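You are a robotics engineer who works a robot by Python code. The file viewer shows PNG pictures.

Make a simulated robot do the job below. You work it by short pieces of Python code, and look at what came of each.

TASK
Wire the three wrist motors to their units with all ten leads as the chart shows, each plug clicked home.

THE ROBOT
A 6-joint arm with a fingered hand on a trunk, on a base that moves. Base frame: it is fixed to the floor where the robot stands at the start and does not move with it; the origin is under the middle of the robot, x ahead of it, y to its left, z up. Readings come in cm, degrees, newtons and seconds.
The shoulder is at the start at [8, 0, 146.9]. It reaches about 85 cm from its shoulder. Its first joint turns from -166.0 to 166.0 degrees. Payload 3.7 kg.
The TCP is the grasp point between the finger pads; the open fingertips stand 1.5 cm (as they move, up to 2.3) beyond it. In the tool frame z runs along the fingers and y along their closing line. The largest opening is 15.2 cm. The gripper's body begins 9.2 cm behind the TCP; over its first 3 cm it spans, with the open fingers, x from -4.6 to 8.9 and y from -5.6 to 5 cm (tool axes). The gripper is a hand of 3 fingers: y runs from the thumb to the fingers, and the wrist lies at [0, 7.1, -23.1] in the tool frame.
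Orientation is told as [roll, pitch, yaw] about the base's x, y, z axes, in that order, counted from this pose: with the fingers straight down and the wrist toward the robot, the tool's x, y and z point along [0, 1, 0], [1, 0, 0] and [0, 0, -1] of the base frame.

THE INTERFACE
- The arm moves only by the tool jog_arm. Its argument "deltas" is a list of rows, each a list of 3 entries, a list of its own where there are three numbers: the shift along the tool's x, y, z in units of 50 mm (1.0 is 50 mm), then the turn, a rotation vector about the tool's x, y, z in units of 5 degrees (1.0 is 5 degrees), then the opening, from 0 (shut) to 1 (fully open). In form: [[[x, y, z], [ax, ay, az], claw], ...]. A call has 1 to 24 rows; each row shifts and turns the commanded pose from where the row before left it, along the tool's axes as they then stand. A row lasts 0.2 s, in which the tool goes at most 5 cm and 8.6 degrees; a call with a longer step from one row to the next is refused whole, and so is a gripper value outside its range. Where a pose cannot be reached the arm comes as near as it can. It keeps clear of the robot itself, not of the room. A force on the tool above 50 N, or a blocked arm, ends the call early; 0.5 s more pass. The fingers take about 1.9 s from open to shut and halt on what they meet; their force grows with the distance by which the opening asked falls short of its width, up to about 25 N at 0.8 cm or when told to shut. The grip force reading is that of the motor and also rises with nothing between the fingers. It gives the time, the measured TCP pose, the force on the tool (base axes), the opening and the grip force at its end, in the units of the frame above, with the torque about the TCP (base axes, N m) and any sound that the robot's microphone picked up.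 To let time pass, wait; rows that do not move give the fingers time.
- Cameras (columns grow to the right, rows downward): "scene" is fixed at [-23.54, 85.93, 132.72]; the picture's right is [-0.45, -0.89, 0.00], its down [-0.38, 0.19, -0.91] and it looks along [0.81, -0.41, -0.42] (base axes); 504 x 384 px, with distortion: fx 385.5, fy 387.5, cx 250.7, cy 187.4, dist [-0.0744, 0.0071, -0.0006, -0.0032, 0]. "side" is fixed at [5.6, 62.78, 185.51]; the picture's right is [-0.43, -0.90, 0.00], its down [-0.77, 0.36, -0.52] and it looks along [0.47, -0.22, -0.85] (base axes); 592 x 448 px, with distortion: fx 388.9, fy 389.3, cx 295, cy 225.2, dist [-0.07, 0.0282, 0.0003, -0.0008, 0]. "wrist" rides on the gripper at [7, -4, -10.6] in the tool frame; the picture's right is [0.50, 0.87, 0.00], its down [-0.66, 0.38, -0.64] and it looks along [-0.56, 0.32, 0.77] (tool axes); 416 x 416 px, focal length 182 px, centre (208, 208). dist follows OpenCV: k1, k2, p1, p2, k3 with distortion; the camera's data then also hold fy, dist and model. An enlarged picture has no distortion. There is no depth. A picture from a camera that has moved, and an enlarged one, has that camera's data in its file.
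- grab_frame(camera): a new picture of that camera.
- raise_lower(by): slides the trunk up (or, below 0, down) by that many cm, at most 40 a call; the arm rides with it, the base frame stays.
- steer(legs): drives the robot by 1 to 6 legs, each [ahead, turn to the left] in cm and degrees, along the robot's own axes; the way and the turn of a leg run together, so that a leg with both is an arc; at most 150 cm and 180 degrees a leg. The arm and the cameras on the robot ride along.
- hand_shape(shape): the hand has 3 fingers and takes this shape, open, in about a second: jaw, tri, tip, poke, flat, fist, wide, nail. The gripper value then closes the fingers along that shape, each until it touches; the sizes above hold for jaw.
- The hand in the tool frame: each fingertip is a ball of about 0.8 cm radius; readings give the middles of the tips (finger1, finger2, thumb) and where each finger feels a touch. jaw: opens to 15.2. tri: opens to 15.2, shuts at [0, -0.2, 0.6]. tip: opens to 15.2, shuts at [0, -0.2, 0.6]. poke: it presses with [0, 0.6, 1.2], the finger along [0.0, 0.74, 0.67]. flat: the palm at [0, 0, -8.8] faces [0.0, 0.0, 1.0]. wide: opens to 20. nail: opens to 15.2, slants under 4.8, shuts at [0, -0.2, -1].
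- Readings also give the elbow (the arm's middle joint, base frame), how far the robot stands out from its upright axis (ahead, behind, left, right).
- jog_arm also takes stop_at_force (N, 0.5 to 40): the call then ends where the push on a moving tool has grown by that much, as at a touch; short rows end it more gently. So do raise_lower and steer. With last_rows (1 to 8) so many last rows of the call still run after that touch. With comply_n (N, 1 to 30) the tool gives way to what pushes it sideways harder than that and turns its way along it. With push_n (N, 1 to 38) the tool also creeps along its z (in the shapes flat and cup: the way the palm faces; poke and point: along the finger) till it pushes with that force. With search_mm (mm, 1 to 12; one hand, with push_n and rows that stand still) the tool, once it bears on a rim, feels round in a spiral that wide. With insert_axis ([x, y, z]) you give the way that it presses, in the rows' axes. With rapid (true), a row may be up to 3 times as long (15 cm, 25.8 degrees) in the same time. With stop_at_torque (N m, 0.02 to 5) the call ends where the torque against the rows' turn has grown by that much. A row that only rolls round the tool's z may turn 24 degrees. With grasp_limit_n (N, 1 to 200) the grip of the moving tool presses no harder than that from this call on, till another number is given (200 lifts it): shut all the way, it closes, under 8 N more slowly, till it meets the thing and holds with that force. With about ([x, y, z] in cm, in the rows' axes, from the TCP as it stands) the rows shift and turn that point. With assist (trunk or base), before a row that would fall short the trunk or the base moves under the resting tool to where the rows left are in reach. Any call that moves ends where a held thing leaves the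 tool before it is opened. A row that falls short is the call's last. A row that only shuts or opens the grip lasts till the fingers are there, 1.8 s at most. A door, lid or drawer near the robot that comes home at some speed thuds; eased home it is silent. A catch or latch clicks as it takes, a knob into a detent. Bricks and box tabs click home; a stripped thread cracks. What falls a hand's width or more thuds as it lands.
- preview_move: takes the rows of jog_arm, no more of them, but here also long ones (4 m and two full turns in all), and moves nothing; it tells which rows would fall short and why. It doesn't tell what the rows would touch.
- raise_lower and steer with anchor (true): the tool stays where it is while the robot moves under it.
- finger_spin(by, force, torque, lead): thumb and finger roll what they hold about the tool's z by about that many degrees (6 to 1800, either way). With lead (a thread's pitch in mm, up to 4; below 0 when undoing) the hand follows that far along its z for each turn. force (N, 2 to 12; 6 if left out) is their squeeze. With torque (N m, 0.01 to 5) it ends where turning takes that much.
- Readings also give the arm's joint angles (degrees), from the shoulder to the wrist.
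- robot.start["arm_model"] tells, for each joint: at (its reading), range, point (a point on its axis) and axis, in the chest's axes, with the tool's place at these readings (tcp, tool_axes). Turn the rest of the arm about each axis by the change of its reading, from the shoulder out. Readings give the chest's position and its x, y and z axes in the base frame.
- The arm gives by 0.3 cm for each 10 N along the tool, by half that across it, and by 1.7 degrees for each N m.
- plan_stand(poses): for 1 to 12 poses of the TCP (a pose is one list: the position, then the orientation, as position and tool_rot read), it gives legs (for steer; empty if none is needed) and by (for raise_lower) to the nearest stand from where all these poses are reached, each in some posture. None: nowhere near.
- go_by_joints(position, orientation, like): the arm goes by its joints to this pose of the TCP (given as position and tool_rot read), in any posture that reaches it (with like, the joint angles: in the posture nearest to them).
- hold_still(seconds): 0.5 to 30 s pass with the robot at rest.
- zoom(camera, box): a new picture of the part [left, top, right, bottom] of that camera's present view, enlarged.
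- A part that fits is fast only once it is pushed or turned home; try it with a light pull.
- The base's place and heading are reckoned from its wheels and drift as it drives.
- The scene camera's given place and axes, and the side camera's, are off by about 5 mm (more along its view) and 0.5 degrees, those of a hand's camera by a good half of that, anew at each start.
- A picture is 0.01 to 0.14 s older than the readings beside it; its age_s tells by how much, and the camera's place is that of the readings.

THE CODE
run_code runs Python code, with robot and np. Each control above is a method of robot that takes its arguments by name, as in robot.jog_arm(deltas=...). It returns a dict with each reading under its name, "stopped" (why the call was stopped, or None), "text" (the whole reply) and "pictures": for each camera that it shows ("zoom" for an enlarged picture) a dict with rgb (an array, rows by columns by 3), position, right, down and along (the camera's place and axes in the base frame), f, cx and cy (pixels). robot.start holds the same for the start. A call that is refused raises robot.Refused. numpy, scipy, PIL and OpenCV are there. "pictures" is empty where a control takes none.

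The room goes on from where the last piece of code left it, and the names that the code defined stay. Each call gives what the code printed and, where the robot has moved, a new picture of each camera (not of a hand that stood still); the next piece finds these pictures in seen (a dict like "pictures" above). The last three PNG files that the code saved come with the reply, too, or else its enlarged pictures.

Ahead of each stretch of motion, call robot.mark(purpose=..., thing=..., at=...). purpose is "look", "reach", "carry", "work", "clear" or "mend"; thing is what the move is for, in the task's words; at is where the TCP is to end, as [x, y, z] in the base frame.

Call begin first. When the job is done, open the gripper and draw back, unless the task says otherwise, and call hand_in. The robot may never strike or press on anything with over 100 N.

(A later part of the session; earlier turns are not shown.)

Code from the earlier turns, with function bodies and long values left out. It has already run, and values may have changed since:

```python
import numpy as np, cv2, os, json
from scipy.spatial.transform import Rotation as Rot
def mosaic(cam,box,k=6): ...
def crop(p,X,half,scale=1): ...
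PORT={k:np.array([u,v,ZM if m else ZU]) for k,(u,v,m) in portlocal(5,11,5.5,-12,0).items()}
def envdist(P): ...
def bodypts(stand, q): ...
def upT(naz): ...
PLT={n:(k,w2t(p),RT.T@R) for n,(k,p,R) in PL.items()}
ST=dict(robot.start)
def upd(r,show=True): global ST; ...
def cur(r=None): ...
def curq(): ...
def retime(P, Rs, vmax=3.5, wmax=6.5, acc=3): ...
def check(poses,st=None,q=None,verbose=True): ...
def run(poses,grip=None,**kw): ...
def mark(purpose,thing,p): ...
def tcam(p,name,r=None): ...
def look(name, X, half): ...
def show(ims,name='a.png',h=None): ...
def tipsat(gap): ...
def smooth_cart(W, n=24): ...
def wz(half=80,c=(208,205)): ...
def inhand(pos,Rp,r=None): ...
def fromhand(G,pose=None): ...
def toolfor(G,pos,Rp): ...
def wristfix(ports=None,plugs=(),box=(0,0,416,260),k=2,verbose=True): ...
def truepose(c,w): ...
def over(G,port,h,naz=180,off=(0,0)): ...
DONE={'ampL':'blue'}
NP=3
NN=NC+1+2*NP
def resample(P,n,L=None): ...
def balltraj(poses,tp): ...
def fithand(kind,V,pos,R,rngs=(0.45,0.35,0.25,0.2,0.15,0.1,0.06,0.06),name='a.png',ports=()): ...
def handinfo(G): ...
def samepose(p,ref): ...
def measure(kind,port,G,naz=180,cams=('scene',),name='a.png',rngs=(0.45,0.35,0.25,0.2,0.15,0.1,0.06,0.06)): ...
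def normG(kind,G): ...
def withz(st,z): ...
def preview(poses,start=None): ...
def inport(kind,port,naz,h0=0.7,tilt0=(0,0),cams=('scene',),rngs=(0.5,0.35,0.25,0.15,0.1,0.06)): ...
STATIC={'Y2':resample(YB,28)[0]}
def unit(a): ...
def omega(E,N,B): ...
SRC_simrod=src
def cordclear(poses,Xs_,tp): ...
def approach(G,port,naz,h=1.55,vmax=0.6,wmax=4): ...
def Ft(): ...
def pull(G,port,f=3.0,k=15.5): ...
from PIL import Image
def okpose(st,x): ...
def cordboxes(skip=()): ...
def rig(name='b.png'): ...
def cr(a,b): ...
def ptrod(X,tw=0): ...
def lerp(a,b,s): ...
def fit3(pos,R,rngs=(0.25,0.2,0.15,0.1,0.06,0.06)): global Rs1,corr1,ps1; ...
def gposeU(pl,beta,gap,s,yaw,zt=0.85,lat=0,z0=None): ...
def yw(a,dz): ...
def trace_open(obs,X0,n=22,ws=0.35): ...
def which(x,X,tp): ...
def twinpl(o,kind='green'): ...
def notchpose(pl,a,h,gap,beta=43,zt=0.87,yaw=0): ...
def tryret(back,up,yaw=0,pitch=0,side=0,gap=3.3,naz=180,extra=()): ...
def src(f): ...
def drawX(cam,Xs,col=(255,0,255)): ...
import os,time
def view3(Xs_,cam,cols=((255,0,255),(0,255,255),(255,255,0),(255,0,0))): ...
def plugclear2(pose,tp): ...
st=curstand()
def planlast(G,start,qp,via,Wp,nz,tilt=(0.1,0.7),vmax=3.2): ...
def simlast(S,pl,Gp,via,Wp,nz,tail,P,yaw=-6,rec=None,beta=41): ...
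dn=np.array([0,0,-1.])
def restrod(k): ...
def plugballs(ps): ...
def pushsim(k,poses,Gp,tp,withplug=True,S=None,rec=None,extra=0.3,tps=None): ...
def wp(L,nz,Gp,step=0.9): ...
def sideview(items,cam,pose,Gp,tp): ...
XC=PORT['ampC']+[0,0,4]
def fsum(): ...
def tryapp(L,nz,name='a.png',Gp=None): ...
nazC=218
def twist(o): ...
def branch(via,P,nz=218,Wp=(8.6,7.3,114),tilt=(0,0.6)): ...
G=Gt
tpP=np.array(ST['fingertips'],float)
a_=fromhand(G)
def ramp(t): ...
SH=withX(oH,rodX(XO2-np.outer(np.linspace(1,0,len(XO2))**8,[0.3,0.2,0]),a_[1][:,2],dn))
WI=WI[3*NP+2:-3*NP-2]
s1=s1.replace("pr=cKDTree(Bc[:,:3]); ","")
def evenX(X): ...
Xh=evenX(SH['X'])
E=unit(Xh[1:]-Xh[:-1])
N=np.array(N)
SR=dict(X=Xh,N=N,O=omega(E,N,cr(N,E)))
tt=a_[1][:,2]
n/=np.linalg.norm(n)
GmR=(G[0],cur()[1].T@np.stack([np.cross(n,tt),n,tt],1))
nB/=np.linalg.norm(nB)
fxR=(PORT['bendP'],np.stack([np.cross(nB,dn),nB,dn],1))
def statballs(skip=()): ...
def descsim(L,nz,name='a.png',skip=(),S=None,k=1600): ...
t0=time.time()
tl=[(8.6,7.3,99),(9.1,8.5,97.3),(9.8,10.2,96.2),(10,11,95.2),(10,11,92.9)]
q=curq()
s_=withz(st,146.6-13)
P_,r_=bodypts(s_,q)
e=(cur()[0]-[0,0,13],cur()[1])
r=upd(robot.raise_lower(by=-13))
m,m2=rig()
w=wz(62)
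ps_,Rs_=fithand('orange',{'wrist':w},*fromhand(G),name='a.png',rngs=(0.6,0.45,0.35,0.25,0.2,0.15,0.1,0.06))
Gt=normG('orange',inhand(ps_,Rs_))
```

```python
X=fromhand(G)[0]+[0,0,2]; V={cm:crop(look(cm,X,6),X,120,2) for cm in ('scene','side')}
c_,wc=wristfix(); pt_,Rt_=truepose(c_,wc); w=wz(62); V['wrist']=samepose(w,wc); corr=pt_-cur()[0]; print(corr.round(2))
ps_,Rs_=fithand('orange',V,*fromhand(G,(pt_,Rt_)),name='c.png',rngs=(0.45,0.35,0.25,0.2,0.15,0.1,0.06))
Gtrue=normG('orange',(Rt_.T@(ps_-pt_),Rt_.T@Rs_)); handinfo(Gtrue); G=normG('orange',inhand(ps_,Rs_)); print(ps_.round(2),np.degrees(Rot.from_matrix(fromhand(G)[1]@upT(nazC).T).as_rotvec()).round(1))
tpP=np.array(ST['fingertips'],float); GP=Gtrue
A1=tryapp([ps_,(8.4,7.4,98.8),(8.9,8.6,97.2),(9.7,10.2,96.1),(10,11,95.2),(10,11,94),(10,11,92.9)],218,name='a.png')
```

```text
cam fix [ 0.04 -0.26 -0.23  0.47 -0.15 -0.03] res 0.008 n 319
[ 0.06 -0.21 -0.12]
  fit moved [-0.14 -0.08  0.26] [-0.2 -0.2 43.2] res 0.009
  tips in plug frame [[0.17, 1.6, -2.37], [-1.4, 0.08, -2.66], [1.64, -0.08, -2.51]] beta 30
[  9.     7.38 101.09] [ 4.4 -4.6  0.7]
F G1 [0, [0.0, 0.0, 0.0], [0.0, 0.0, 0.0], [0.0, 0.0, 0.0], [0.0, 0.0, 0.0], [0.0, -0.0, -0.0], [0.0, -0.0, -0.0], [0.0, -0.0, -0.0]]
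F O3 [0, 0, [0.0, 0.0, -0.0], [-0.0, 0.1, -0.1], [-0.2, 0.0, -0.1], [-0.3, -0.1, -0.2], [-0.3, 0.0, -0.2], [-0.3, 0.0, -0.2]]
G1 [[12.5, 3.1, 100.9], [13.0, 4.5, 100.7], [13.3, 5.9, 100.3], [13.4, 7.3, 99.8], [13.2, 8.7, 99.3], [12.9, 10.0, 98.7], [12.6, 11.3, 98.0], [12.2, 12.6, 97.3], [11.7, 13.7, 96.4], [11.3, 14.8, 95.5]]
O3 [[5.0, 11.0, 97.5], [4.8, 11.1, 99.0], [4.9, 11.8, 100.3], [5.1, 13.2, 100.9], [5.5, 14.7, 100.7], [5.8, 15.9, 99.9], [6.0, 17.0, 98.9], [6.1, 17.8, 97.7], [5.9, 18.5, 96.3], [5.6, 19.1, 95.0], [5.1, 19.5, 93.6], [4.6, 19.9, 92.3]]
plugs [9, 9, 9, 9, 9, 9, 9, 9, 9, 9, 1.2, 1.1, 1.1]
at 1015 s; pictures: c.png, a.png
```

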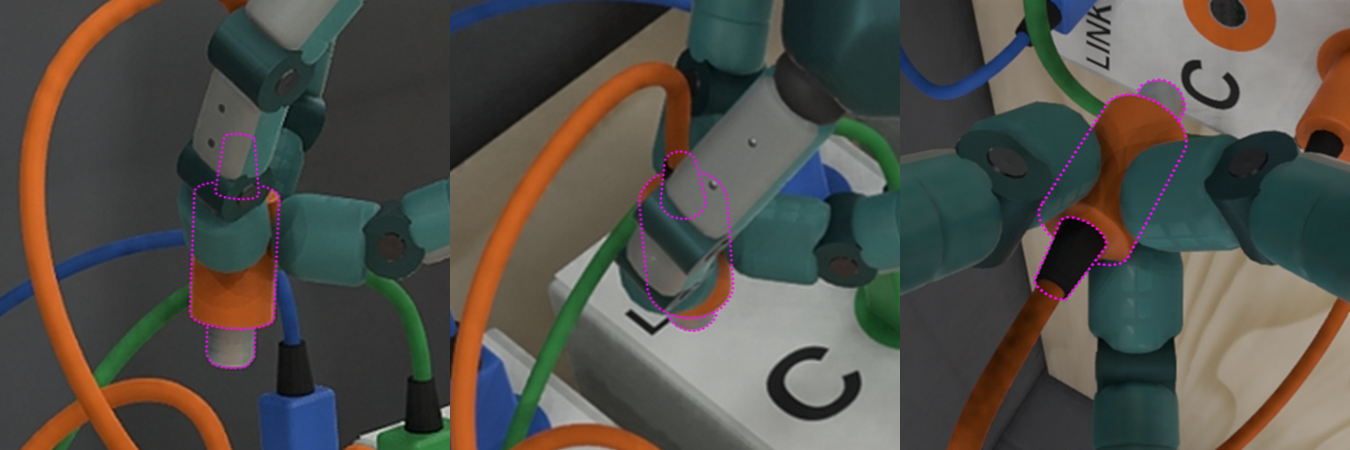

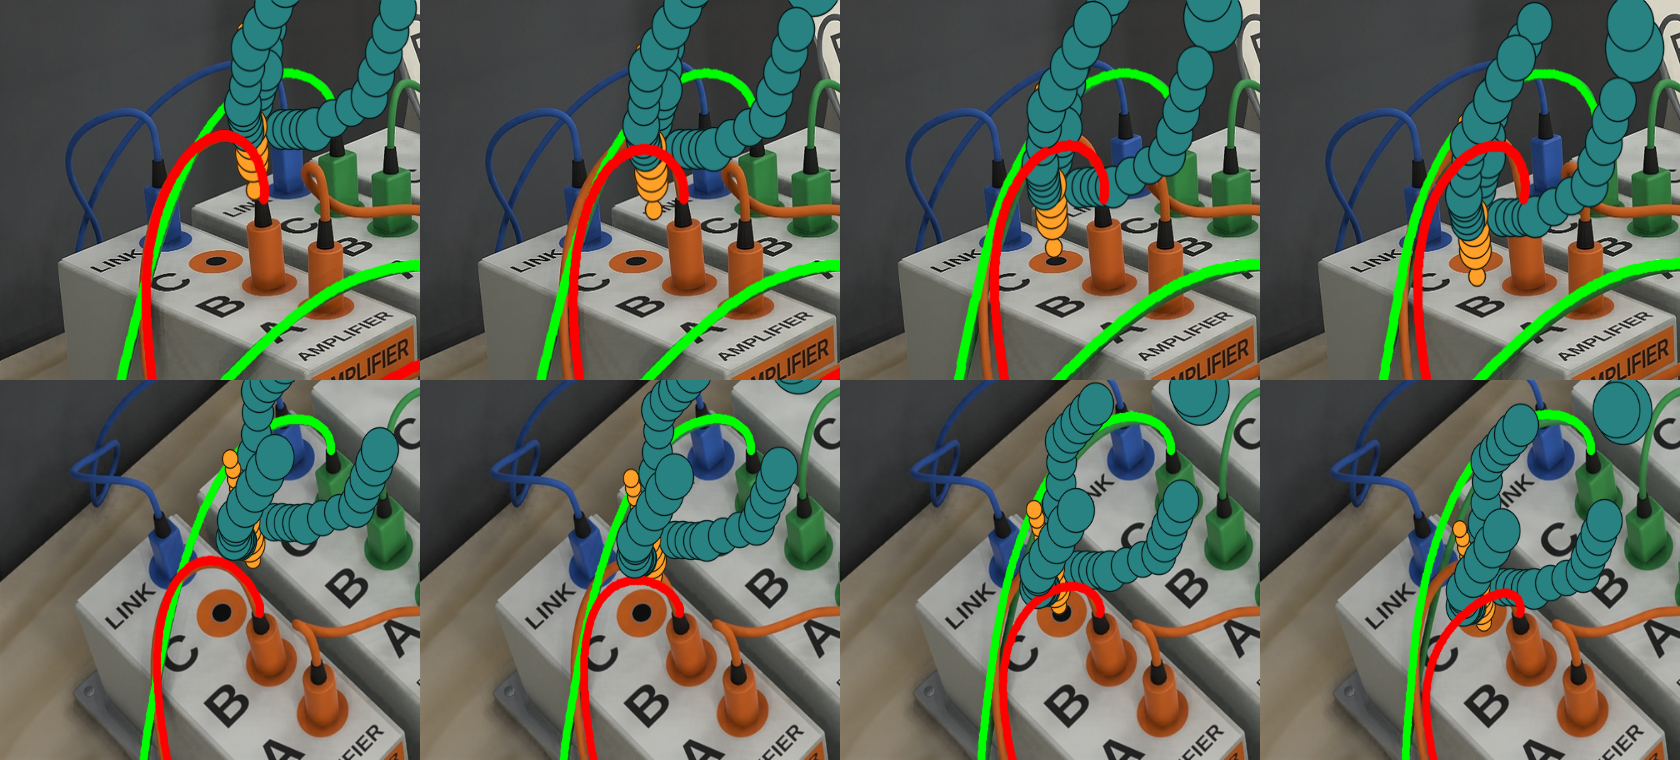

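```python
keys=[cur()]+[toolfor(G,np.array(x,float),upT(nazC)) for x in [(8.5,7.4,98.9),(8.9,8.6,97.2),(9.7,10.2,96.1),(10,11,95.4)]]
ps=retime(*smooth_cart(keys),vmax=1.0,wmax=3,acc=1); c=check(ps+[over(G,'ampC',-1.1,nazC)]); print([fromhand(G,x)[0].round(1).tolist() for x in ps])
if c['m']>5 and preview(ps):
    r=run(ps); print(r['fingertips'],r.get('touch'))
    Gm,V=measure('orange','ampC',G,nazC,cams=('scene','side')); Gm=normG('orange',Gm); handinfo(Gm)
    show([look(cm,XC,10)['rgb'] for cm in ('scene','side')],name='b.png',h=640)
```

```text
rows 9 margins [154.  71.  36. 117.  47.  61.] hand -0.4 arm 8.0 maxdq 9 end [-10.  53.  38. -47. -52. -91.]
[[8.7, 7.3, 100.4], [8.5, 7.3, 99.5], [8.5, 7.5, 98.5], [8.7, 8.1, 97.7], [9.0, 8.8, 97.0], [9.4, 9.5, 96.5], [9.7, 10.3, 96.0], [10.0, 11.0, 95.4]]
   preview: every row is in reach
t=1017.4 tcp [ 9.03 10.34 98.05] F [0.6 0.1 1.6] gap 2.15 ff 11.3 q [-10  52  48 -42 -58 -98] zc 133.6 | touch: [[-0.01, 0.21, 0.68], [-1.31, 0.38, 0.42], [-0.29, -1.35, 0.51]] ; joints allow a turn about the tool's z of: [30.0, -50.0]
   left [0.15 0.12 0.12] 0.48
[[0.54, 0.26, -0.01], [-1.51, 0.88, 0.54], [-0.04, -1.79, 0.66]] [[-0.01, 0.21, 0.68], [-1.31, 0.38, 0.42], [-0.29, -1.35, 0.51]]
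cam fix [ 0.06 -0.29 -0.24  0.87 -0.03 -0.13] res 0.005 n 200
  fit moved [-0.2  -0.16 -0.05] [ -0.6  -0.4 -39.8] res 0.009
  true-reading [ 0.09 -0.18 -0.07] plug-port [-0.07  0.    2.39] tilt/yaw [ 1.2  0.5 39.7]
  tips in plug frame [[-0.06, 1.65, -2.49], [-1.63, 0.11, -2.74], [1.42, -0.01, -2.65]] beta 29
at 1017 s; pictures: scene, wrist, side, a.png, b.png
```

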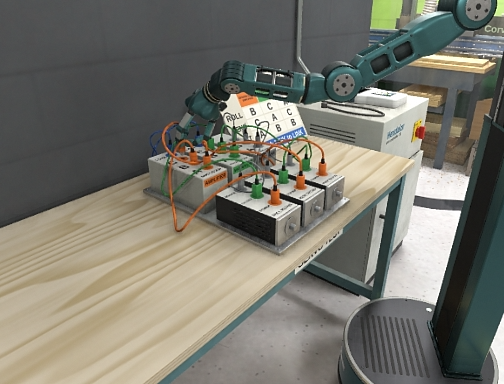

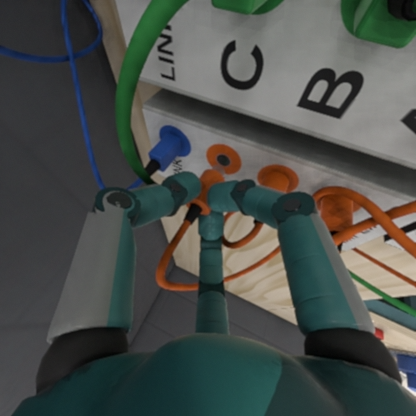

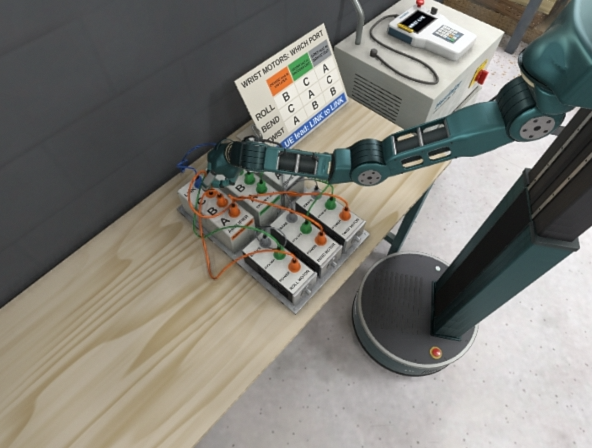

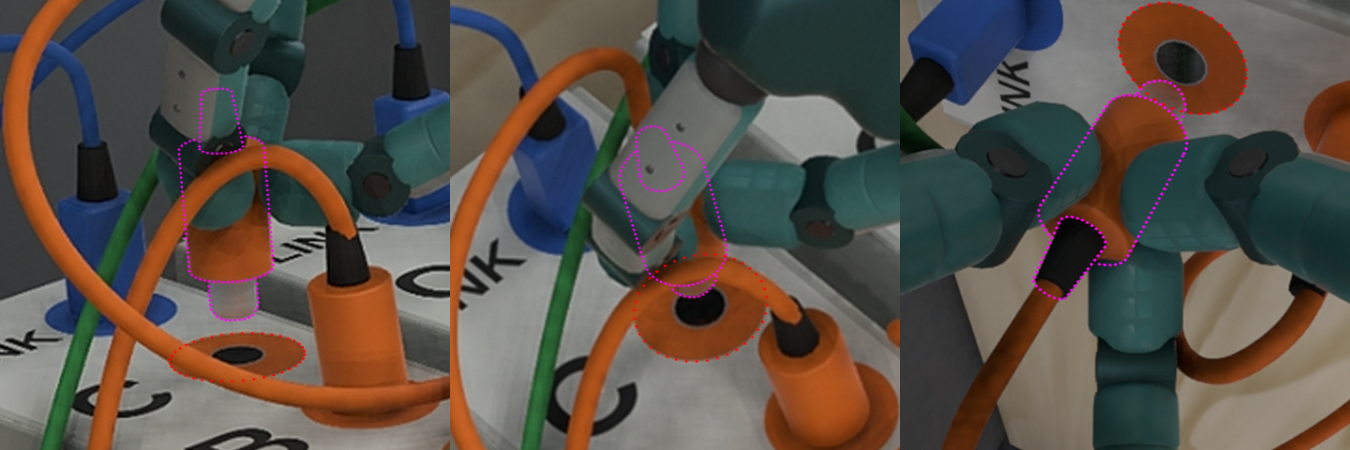

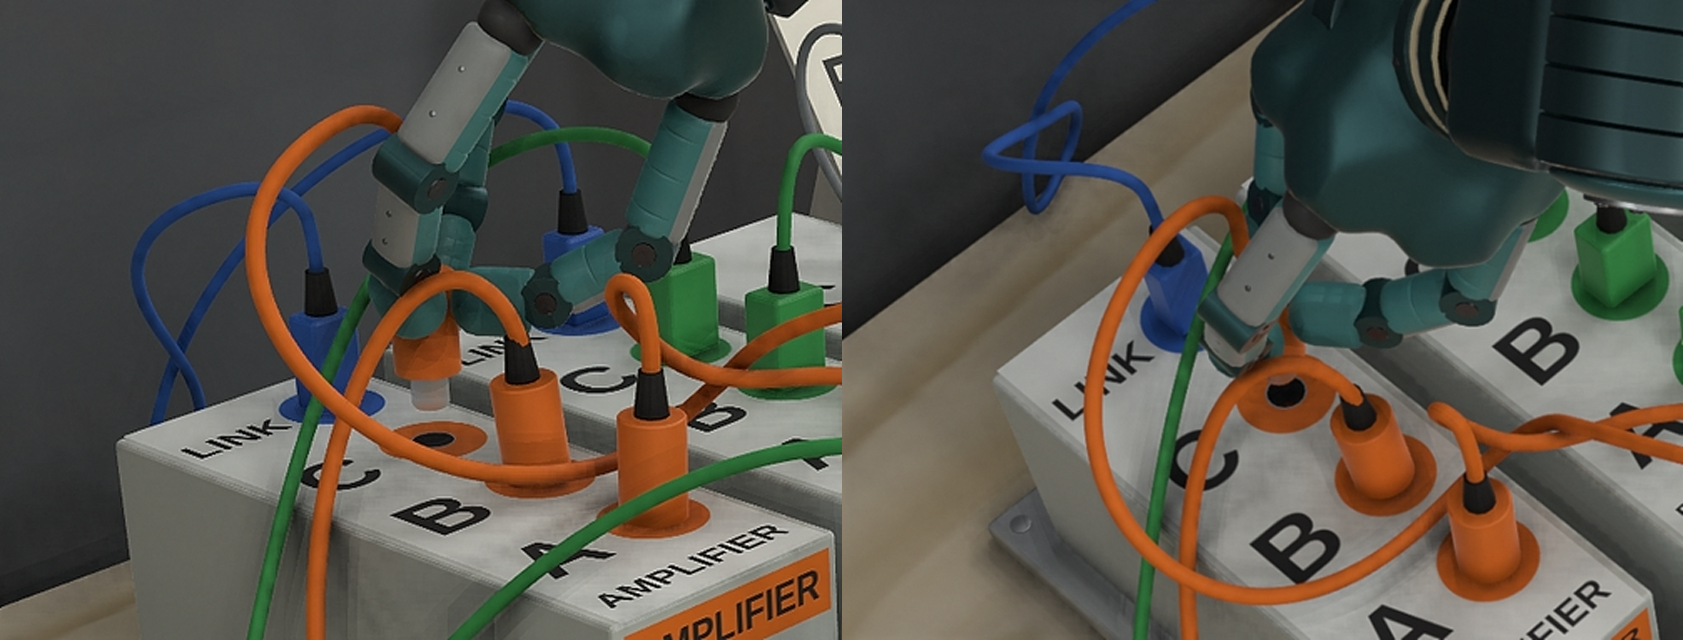

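```python
G=Gm; print(plugclear2(over(G,'ampC',0,nazC),np.array(ST['fingertips'])))
approach(G,'ampC',nazC,h=1.58)
Gm,V=measure('orange','ampC',G,nazC,cams=('scene','side')); Gm=normG('orange',Gm); handinfo(Gm)
```

```text
[('ampB', 0.8, 'f14')]
  rows 3 margins [154.  71.  39. 117.  58.  75.] hand 0.3 arm 9.9 maxdq 4 end [-10.  53.  41. -47. -54. -92.]
t=1018.3 tcp [ 9.02 10.4  97.21] F [0.9 0.6 2. ] gap 1.94 ff 16.4 q [-11  53  45 -45 -57 -95] zc 133.6 | touch: [[0.08, 0.18, 0.89], [-1.23, 0.36, 0.56], [-0.34, -1.35, 0.68]] ; joints allow a turn about the tool's z of: [20.0, -50.0]
   left [ 0.03 -0.01  0.03] 0.42
cam fix [ 0.2  -0.16 -0.23  0.64 -0.1  -0.1 ] res 0.004 n 175
  fit moved [-0.17  0.01 -0.19] [  2.4   0.9 -29.5] res 0.009
  true-reading [ 0.23 -0.08 -0.1 ] plug-port [0.1  0.06 1.65] tilt/yaw [ 1.  -2.7 29.1]
  tips in plug frame [[-0.2, 1.56, -2.46], [-1.65, 0.12, -2.65], [1.39, 0.0, -2.56]] beta 26
at 1018 s; pictures: scene, wrist, side, a.png
```

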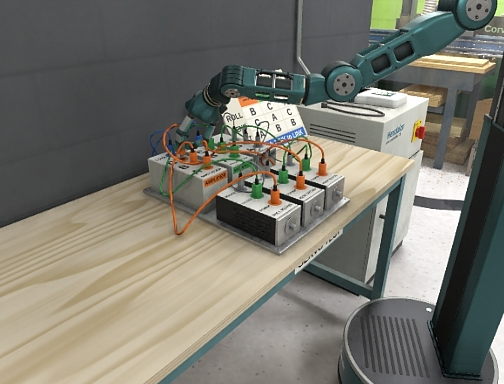

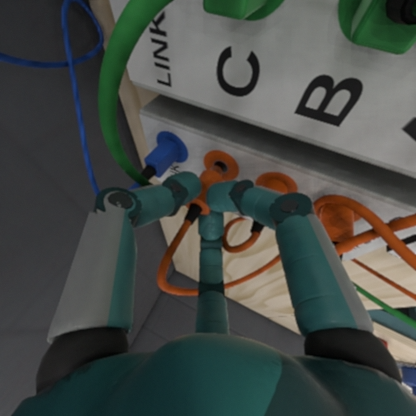

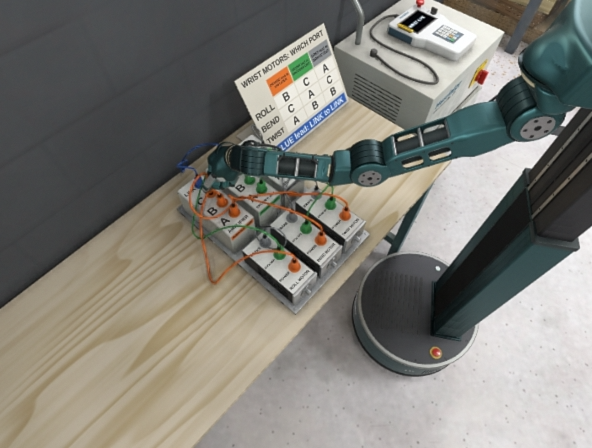

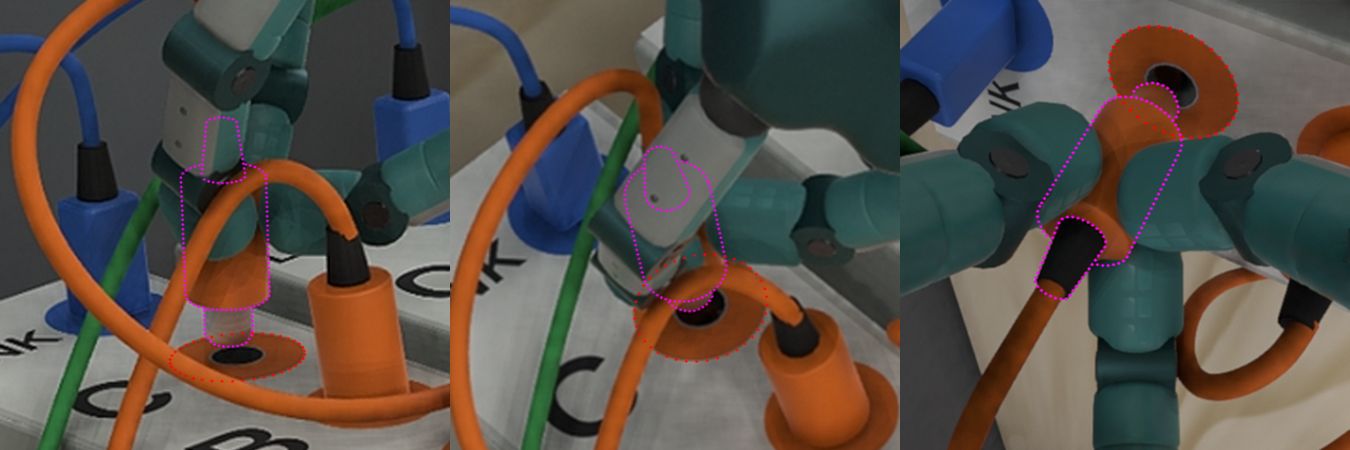

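```python
G=Gm; hs=[1.6,1.5,1.35,1.2,1.05,0.9,0.75,0.6,0.4]
ps=[over(G,'ampC',h,nazC) for h in hs]; c=check(ps+[over(G,'ampC',-1.1,nazC)])
if c and c['m']>4:
    mark('work','orange plug into amplifier C',over(G,'ampC',0,nazC)[0])
    r=run(ps,stop_at_force=3.5); print((fromhand(G)[0]-PORT['ampC']).round(2),r['fingertips'])
    pos_,R_,corr=inport('orange','ampC',nazC,max(0.7,(fromhand(G)[0]-PORT['ampC'])[2]),cams=('scene','side'),rngs=(0.3,0.25,0.15,0.1,0.06)); handinfo(normG('orange',inhand(pos_-corr,R_)))
```

```text
rows 10 margins [153.  67.  29. 116.  58.  76.] hand 0.0 arm 9.4 maxdq 6 end [-11.  57.  31. -48. -52. -90.]
t=1020.6 tcp [ 9.01 10.47 96.46] F [-0.1  0.1  2.3] gap 1.86 ff 15.9 q [-10  56  38 -45 -56 -95] zc 133.6 | touch: [[0.11, -0.02, 0.79], [-1.21, 0.34, 0.43], [-0.41, -1.26, 0.61]] ; joints allow a turn about the tool's z of: [10.0, -50.0] ; stopped in row 9: the force on the tool changed by as much as was asked; the commanded pose now lies on the row's line, as far along as the tool got
   left [ 0.01 -0.06 -0.44] 0.26
[-0.01  0.07  0.85] [[0.41, 0.31, 0.06], [-1.51, 0.88, 0.54], [0.04, -1.72, 0.6]]
cam fix [ 0.11 -0.34 -0.2   0.69 -0.   -0.14] res 0.005 n 156
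  h 0.84 tilt [-0.9  0.6] off [-0.   -0.02] top leans [0.01 0.01] res 0.010 true-reading [ 0.14 -0.25 -0.08]
  tips in plug frame [[0.04, 1.62, -2.35], [-1.42, 0.19, -2.58], [1.61, 0.18, -2.48]] beta 28
at 1021 s; pictures: scene, wrist, side, a.png
```

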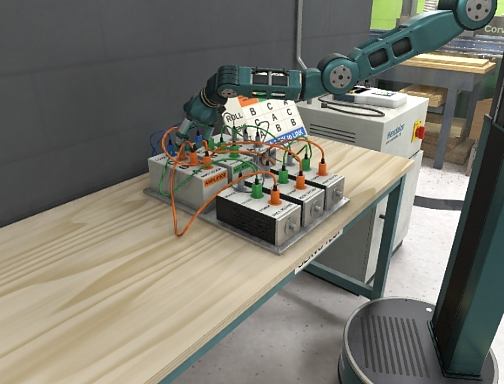

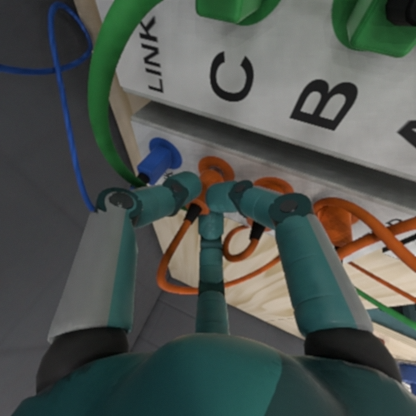

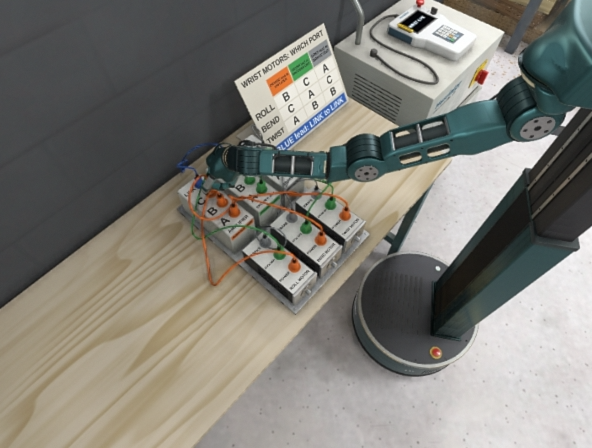

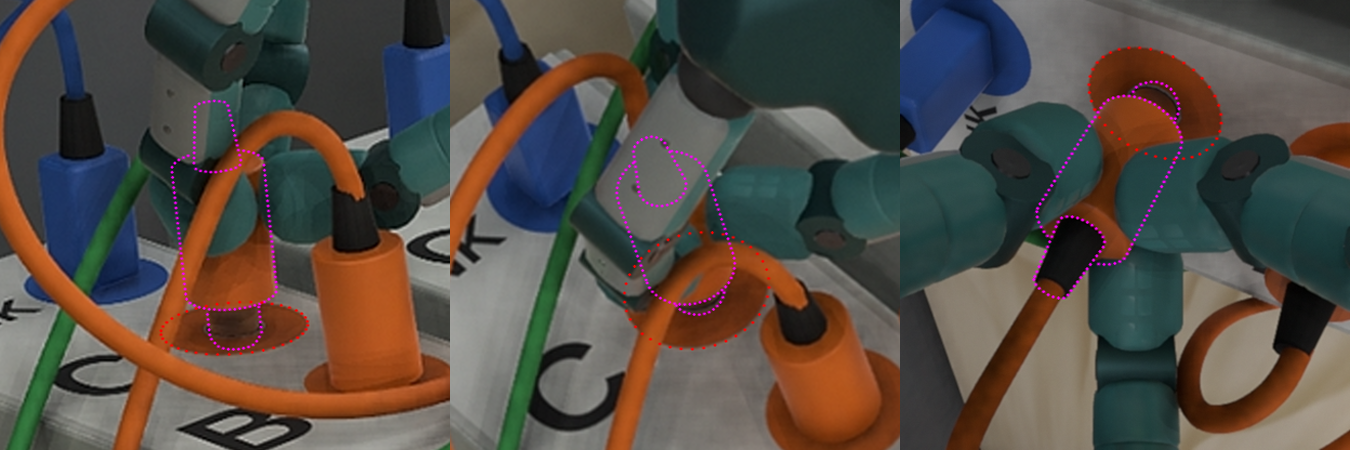

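```python
p,R=cur(); tot=0.84+1.05
r=run([(p+np.array([0,0,-tot*(i+1)/10]),R) for i in range(10)],stop_at_force=17); print(r['fingertips'])
pos_,R_,corr=inport('orange','ampC',nazC,0.05,cams=('scene','side'),rngs=(0.4,0.3,0.25,0.15,0.1,0.06)); handinfo(normG('orange',inhand(pos_-corr,R_)))
```

```text
t=1022.9 tcp [ 9.13 10.49 95.44] F [-1.6 -3.9 13.4] gap 1.88 ff 16.0 q [-10  57  33 -48 -53 -91] zc 133.77 | touch: [[0.14, -0.07, 0.8], [-1.22, 0.42, 0.55], [-0.28, -1.32, 0.62]] ; joints allow a turn about the tool's z of: [0.0, -50.0] ; heard: snap
   left [-0.11 -0.02 -0.87] 0.5
[[0.35, 0.22, -0.17], [-1.51, 0.88, 0.54], [0.04, -1.72, 0.6]]
cam fix [ 0.22 -0.31 -0.38  0.93 -0.02 -0.12] res 0.005 n 131
  h -0.23 tilt [-4.   2.1] off [0.04 0.18] top leans [0.04 0.07] res 0.014 true-reading [ 0.25 -0.19 -0.2 ]
  tips in plug frame [[0.38, 1.66, -2.43], [-1.15, 0.23, -2.54], [1.87, 0.17, -2.35]] beta 31
at 1023 s; pictures: scene, wrist, side, a.png
```

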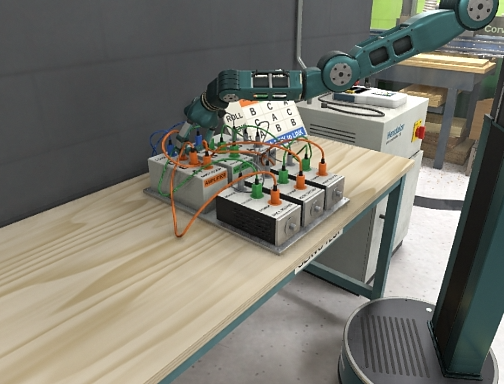

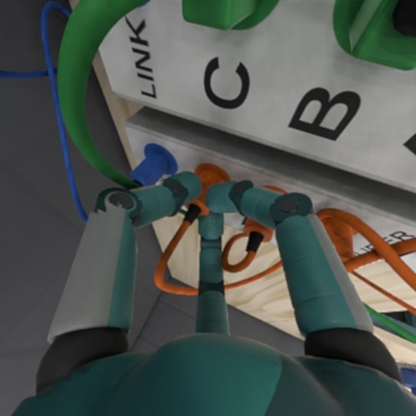

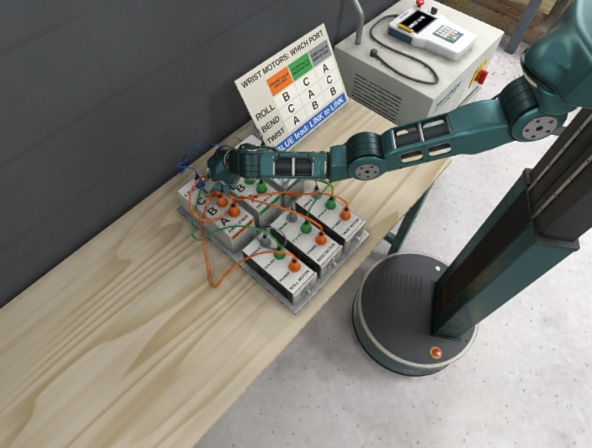

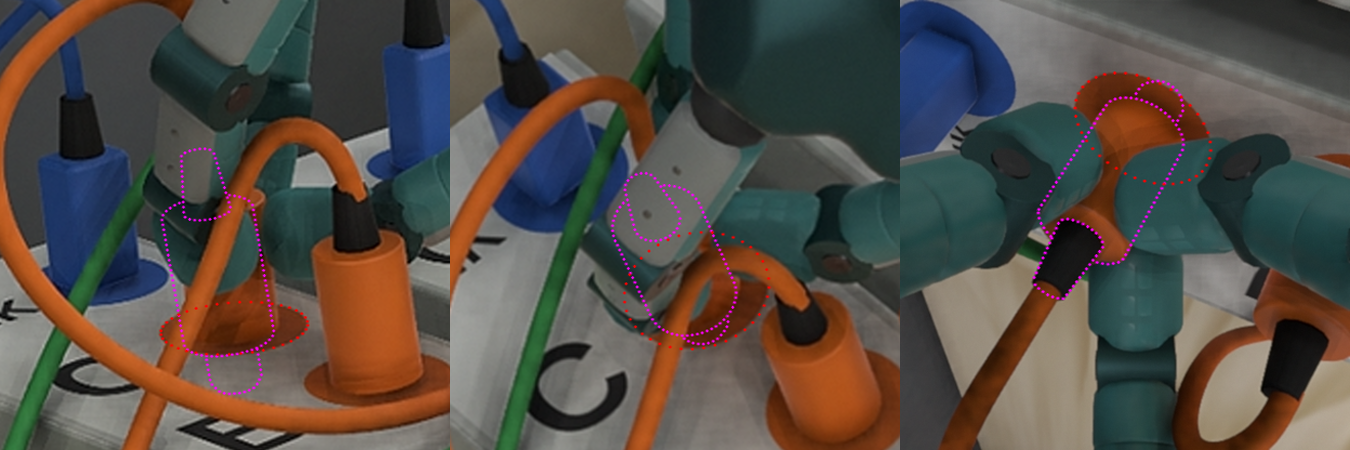

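```python
r=pull(G,'ampC',2.0,15.0); print(r['fingertips'],Ft())
pos_,R_,corr=inport('orange','ampC',nazC,0.0,cams=('scene','side'),rngs=(0.15,0.1,0.06))
```

```text
t=1024.2 tcp [ 9.03 10.38 95.54] F [ 1.2 -0.   2. ] gap 1.83 ff 16.2 q [-10  56  36 -46 -55 -93] zc 133.68 | touch: [[0.04, -0.01, 0.76], [-1.18, 0.47, 0.47], [-0.32, -1.31, 0.65]] ; joints allow a turn about the tool's z of: [10.0, -50.0]
   left [ 0.03 -0.04  0.93] 0.53
   pull -2.0 N, hand rose 0.10 of 1.03
[[0.39, 0.26, 0.02], [-1.51, 0.88, 0.54], [0.04, -1.72, 0.6]] [ 1.17040778 -0.0120678   2.        ]
cam fix [ 0.12 -0.23 -0.32  0.8  -0.01 -0.13] res 0.004 n 130
  h -0.02 tilt [-0.7  0.6] off [ 0.   -0.01] top leans [0.01 0.01] res 0.006 true-reading [ 0.14 -0.12 -0.17]
at 1024 s; pictures: scene, wrist, side, a.png
```

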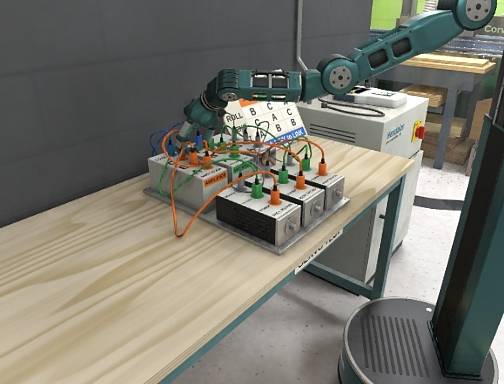

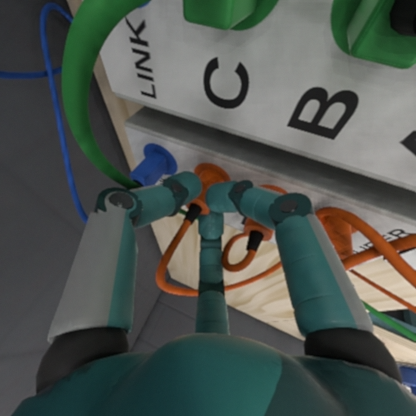

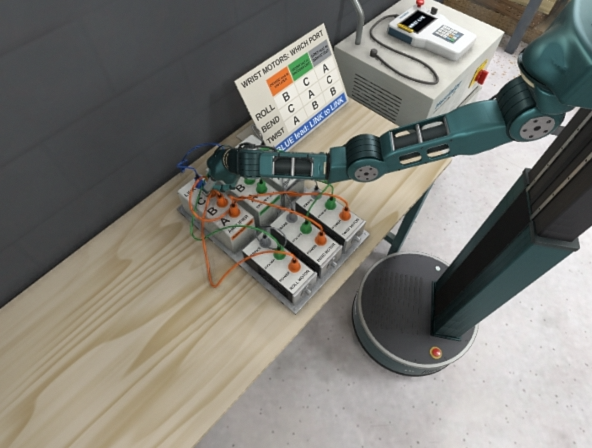

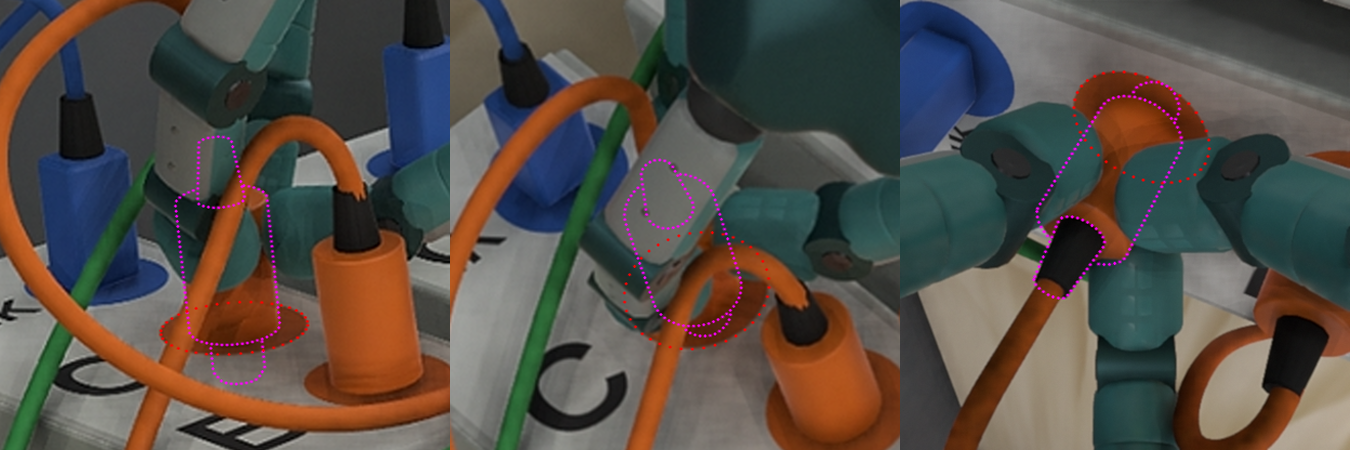

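```python
p,R=cur(); r=run([(p+[0,0,0.125],R),(p+[0,0,0.25],R),(p+[0,0,0.25],R),(p+[0,0,0.25],R)]); print(r['fingertips'],Ft())
pos_,R_,corr=inport('orange','ampC',nazC,0.0,cams=('scene','side'),rngs=(0.15,0.1,0.06))
show([look(cm,XC,10)['rgb'] for cm in ('scene','side')],name='b.png',h=640)
w=tcam(mosaic('wrist',[0,0,416,416],k=2),'wrist'); Image.fromarray(w['rgb']).save('c.png')
```

```text
t=1025.1 tcp [ 9.05 10.34 95.59] F [-0.6  1.1 -3.1] gap 1.82 ff 16.3 q [-10  56  36 -46 -55 -94] zc 133.69 | mean force: [-0.65, 1.03, -1.37] ; touch: [[0.09, 0.06, 0.79], [-1.24, 0.43, 0.61], [-0.32, -1.36, 0.56]] ; joints allow a turn about the tool's z of: [10.0, -50.0]
   left [-0.02  0.04  0.2 ] 0.28
[[0.39, 0.26, 0.02], [-1.52, 0.87, 0.65], [0.04, -1.72, 0.6]] [-0.56146653  1.06524896 -3.1       ]
cam fix [ 0.07 -0.26 -0.19  0.68 -0.12 -0.12] res 0.004 n 129
  h -0.02 tilt [-0.5  0.8] off [ 0.   -0.01] top leans [0.01 0.01] res 0.007 true-reading [ 0.11 -0.17 -0.06]
at 1025 s; pictures: scene, wrist, side, a.png, b.png, c.png
```

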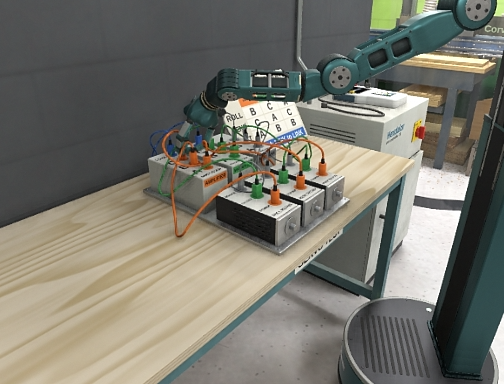

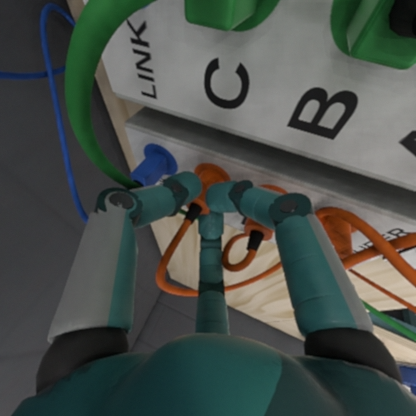

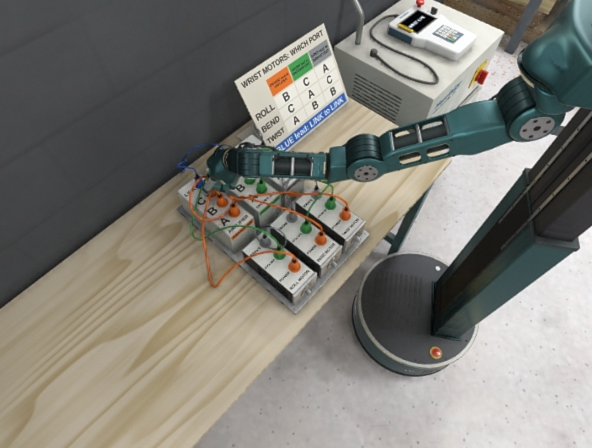

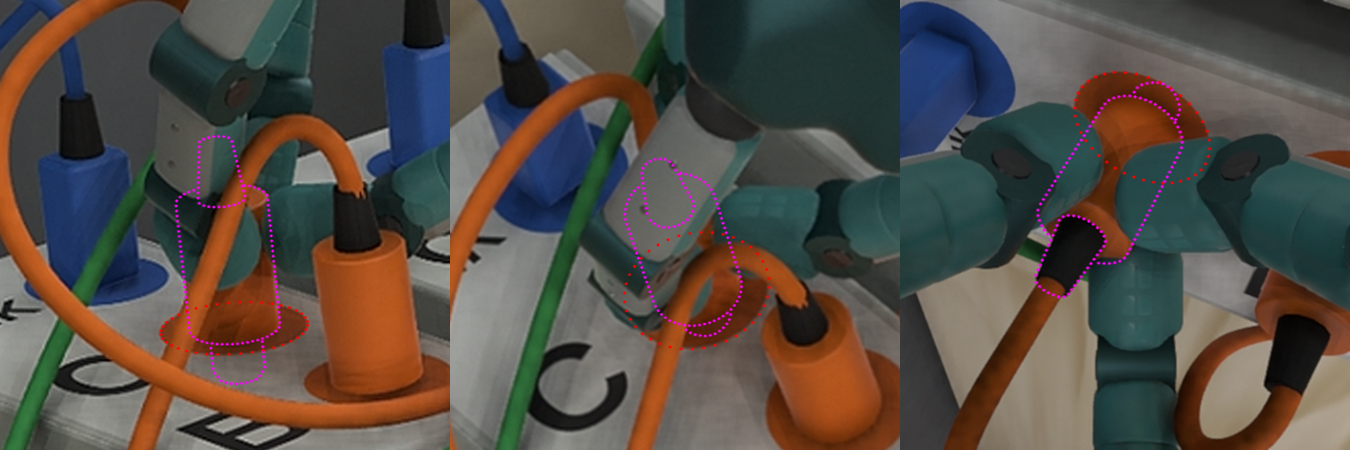

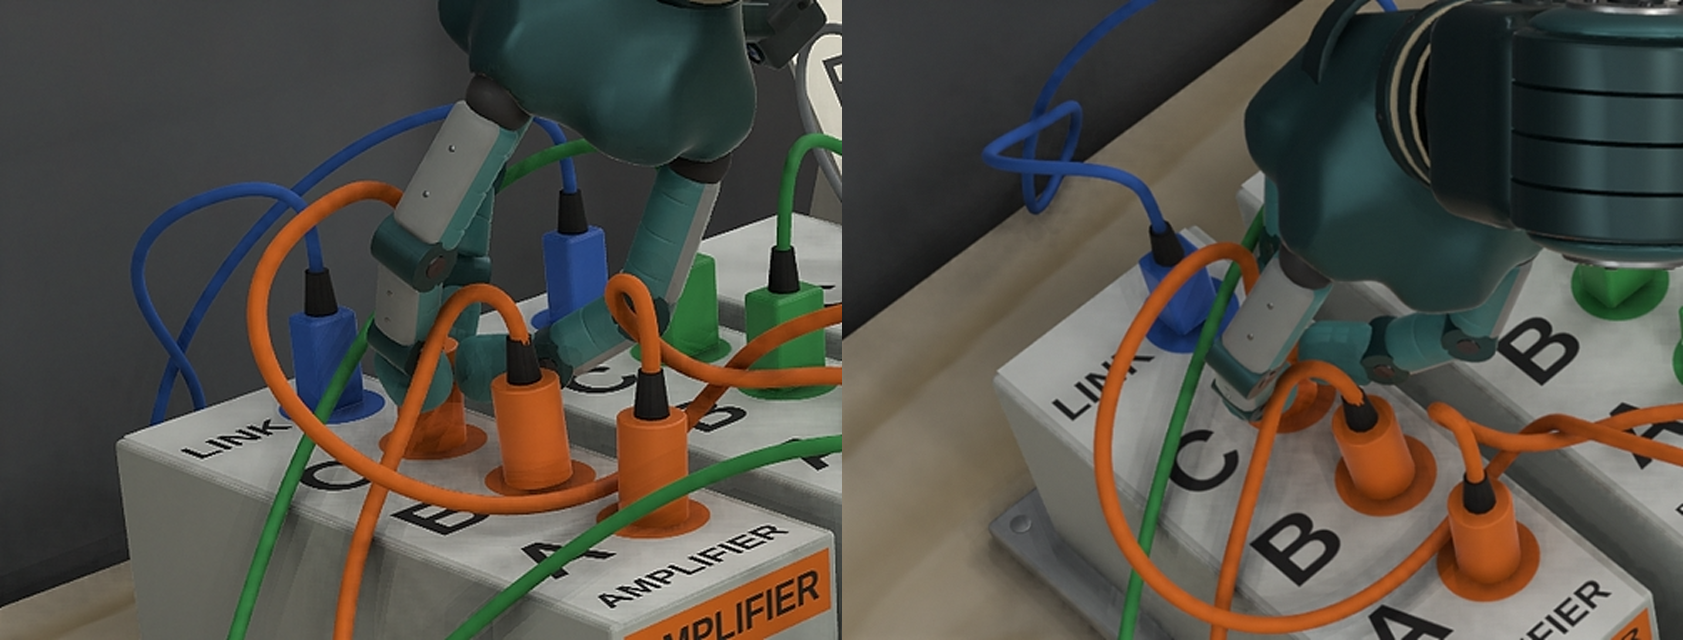

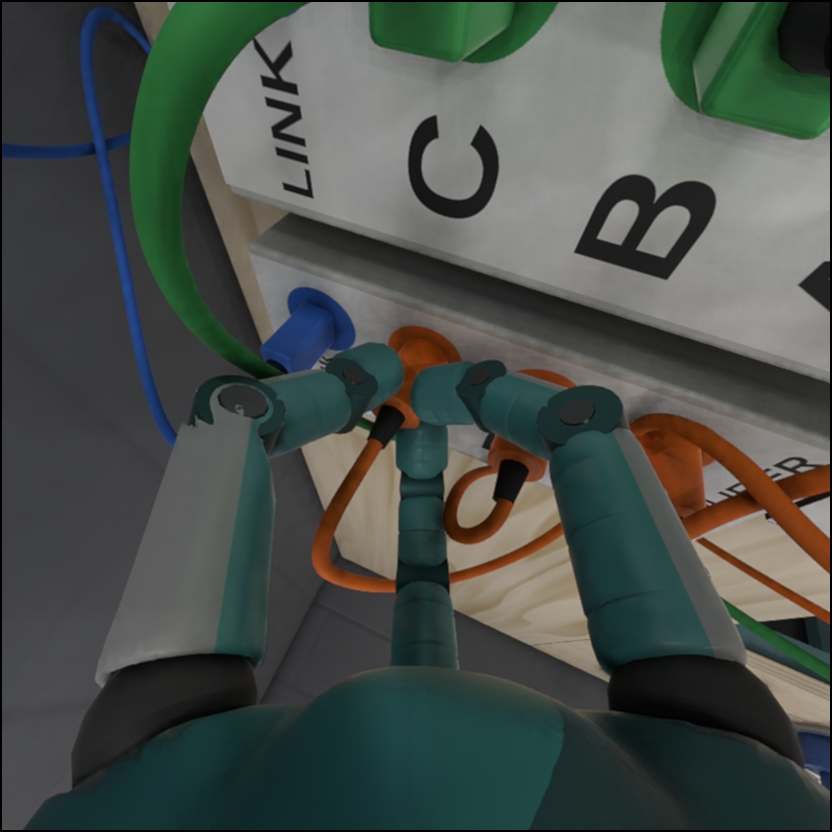

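```python
DONE['ampC']='orange'; PLT.clear()
p,R=cur(); n_=upT(nazC)[:,1]
keys=[(p+n_*b+[0,0,u],R) for b,u in [(0.1,0.6),(0.9,3),(2.2,6),(4.5,11)]]
ps=retime(*smooth_cart(keys),vmax=1.8,wmax=6,acc=1.5); c=check(ps)
tp_=tipsat(3.0); pc=lambda x:(x[0]+corr,x[1])
print(plugclear2(pc((p,R)),tp_))
for x in ps: print((x[0]-p).round(1),plugclear2(pc(x),tp_),[(k,)+which(pc(x),resample(STATIC[k],120)[0],tp_)[:2] for k in ('O1','G2','G3','B')])
print(preview(ps))
```

```text
rows 7 margins [153.  70.  43. 121.  36.  56.] hand 2.7 arm 10.3 maxdq 8 end [ -11.   50.   74.  -37.  -79. -116.]
[('ampB', 1.1, 'f11'), ('ampC', 0.0, 'f20')]
[-0.4 -0.3  1.7] [('ampB', 1.1, 'f10'), ('ampC', 0.6, 'f20')] [('O1', 3.5, 'f17'), ('G2', 3.3, 'cam2'), ('G3', 5.5, 'f18'), ('B', 3.2, 'th0')]
[-0.8 -0.7  3.4] [('ampC', 1.4, 'f20')] [('O1', 3.7, 'f14'), ('G2', 4.9, 'cam2'), ('G3', 5.3, 'f17'), ('B', 3.9, 'th0')]
[-1.4 -1.1  5.1] [] [('O1', 3.8, 'f14'), ('G2', 5.8, 'f15'), ('G3', 5.2, 'f17'), ('B', 5.0, 'th0')]
[-2.  -1.5  6.7] [] [('O1', 4.2, 'f11'), ('G2', 6.1, 'f14'), ('G3', 5.5, 'f17'), ('B', 6.3, 'th0')]
[-2.6 -2.   8.3] [] [('O1', 4.7, 'f10'), ('G2', 6.7, 'f14'), ('G3', 6.0, 'f17'), ('B', 7.8, 'th0')]
[-3.1 -2.5  9.9] [] [('O1', 5.5, 'f10'), ('G2', 7.5, 'f14'), ('G3', 6.7, 'f17'), ('B', 9.4, 'th0')]
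[-3.5 -2.8 11. ] [] [('O1', 6.2, 'f10'), ('G2', 8.2, 'f11'), ('G3', 7.2, 'f14'), ('B', 10.4, 'th0')]
   preview: every row is in reach
True
at 1025 s; pictures: scene, wrist, side
```

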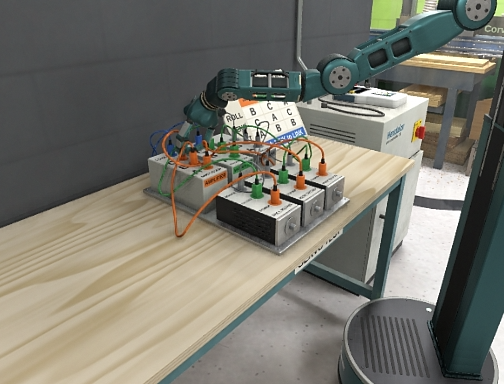

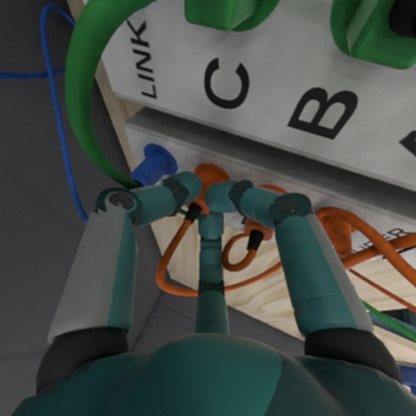

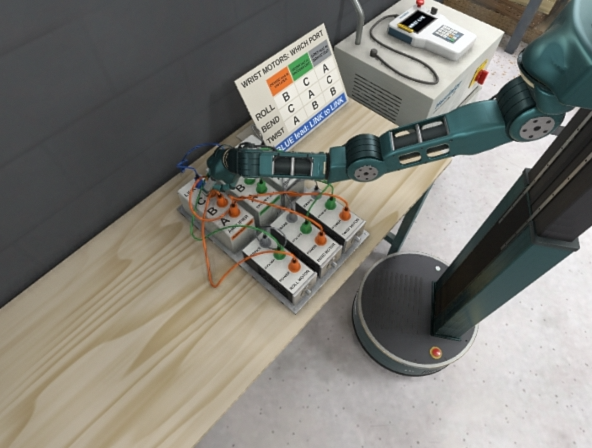

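```python
off=np.array([0,0,-0.2])
poses=[(p+off,R),(p+off+n_*0.05+[0,0,0.4],R)]+[(a+off,b) for a,b in ps]
mark('clear','orange lead, amplifier C',poses[-1][0])
r=run(poses,grip=np.r_[3.1,[3.35]*(len(poses)-1)]/15.2)
m,m2=rig()
```

```text
t=1027.4 tcp [  5.5    7.56 106.8 ] F [-0.4 -0.5  0.1] gap 3.29 ff 0.0 q [ -11   50   74  -37  -79 -116] zc 133.69 | joints allow a turn about the tool's z of: [90.0, -50.0]
   left [ 0.01  0.01 -0.41] 0.32
at 1027 s; pictures: scene, wrist, side, b.png, c.png
```

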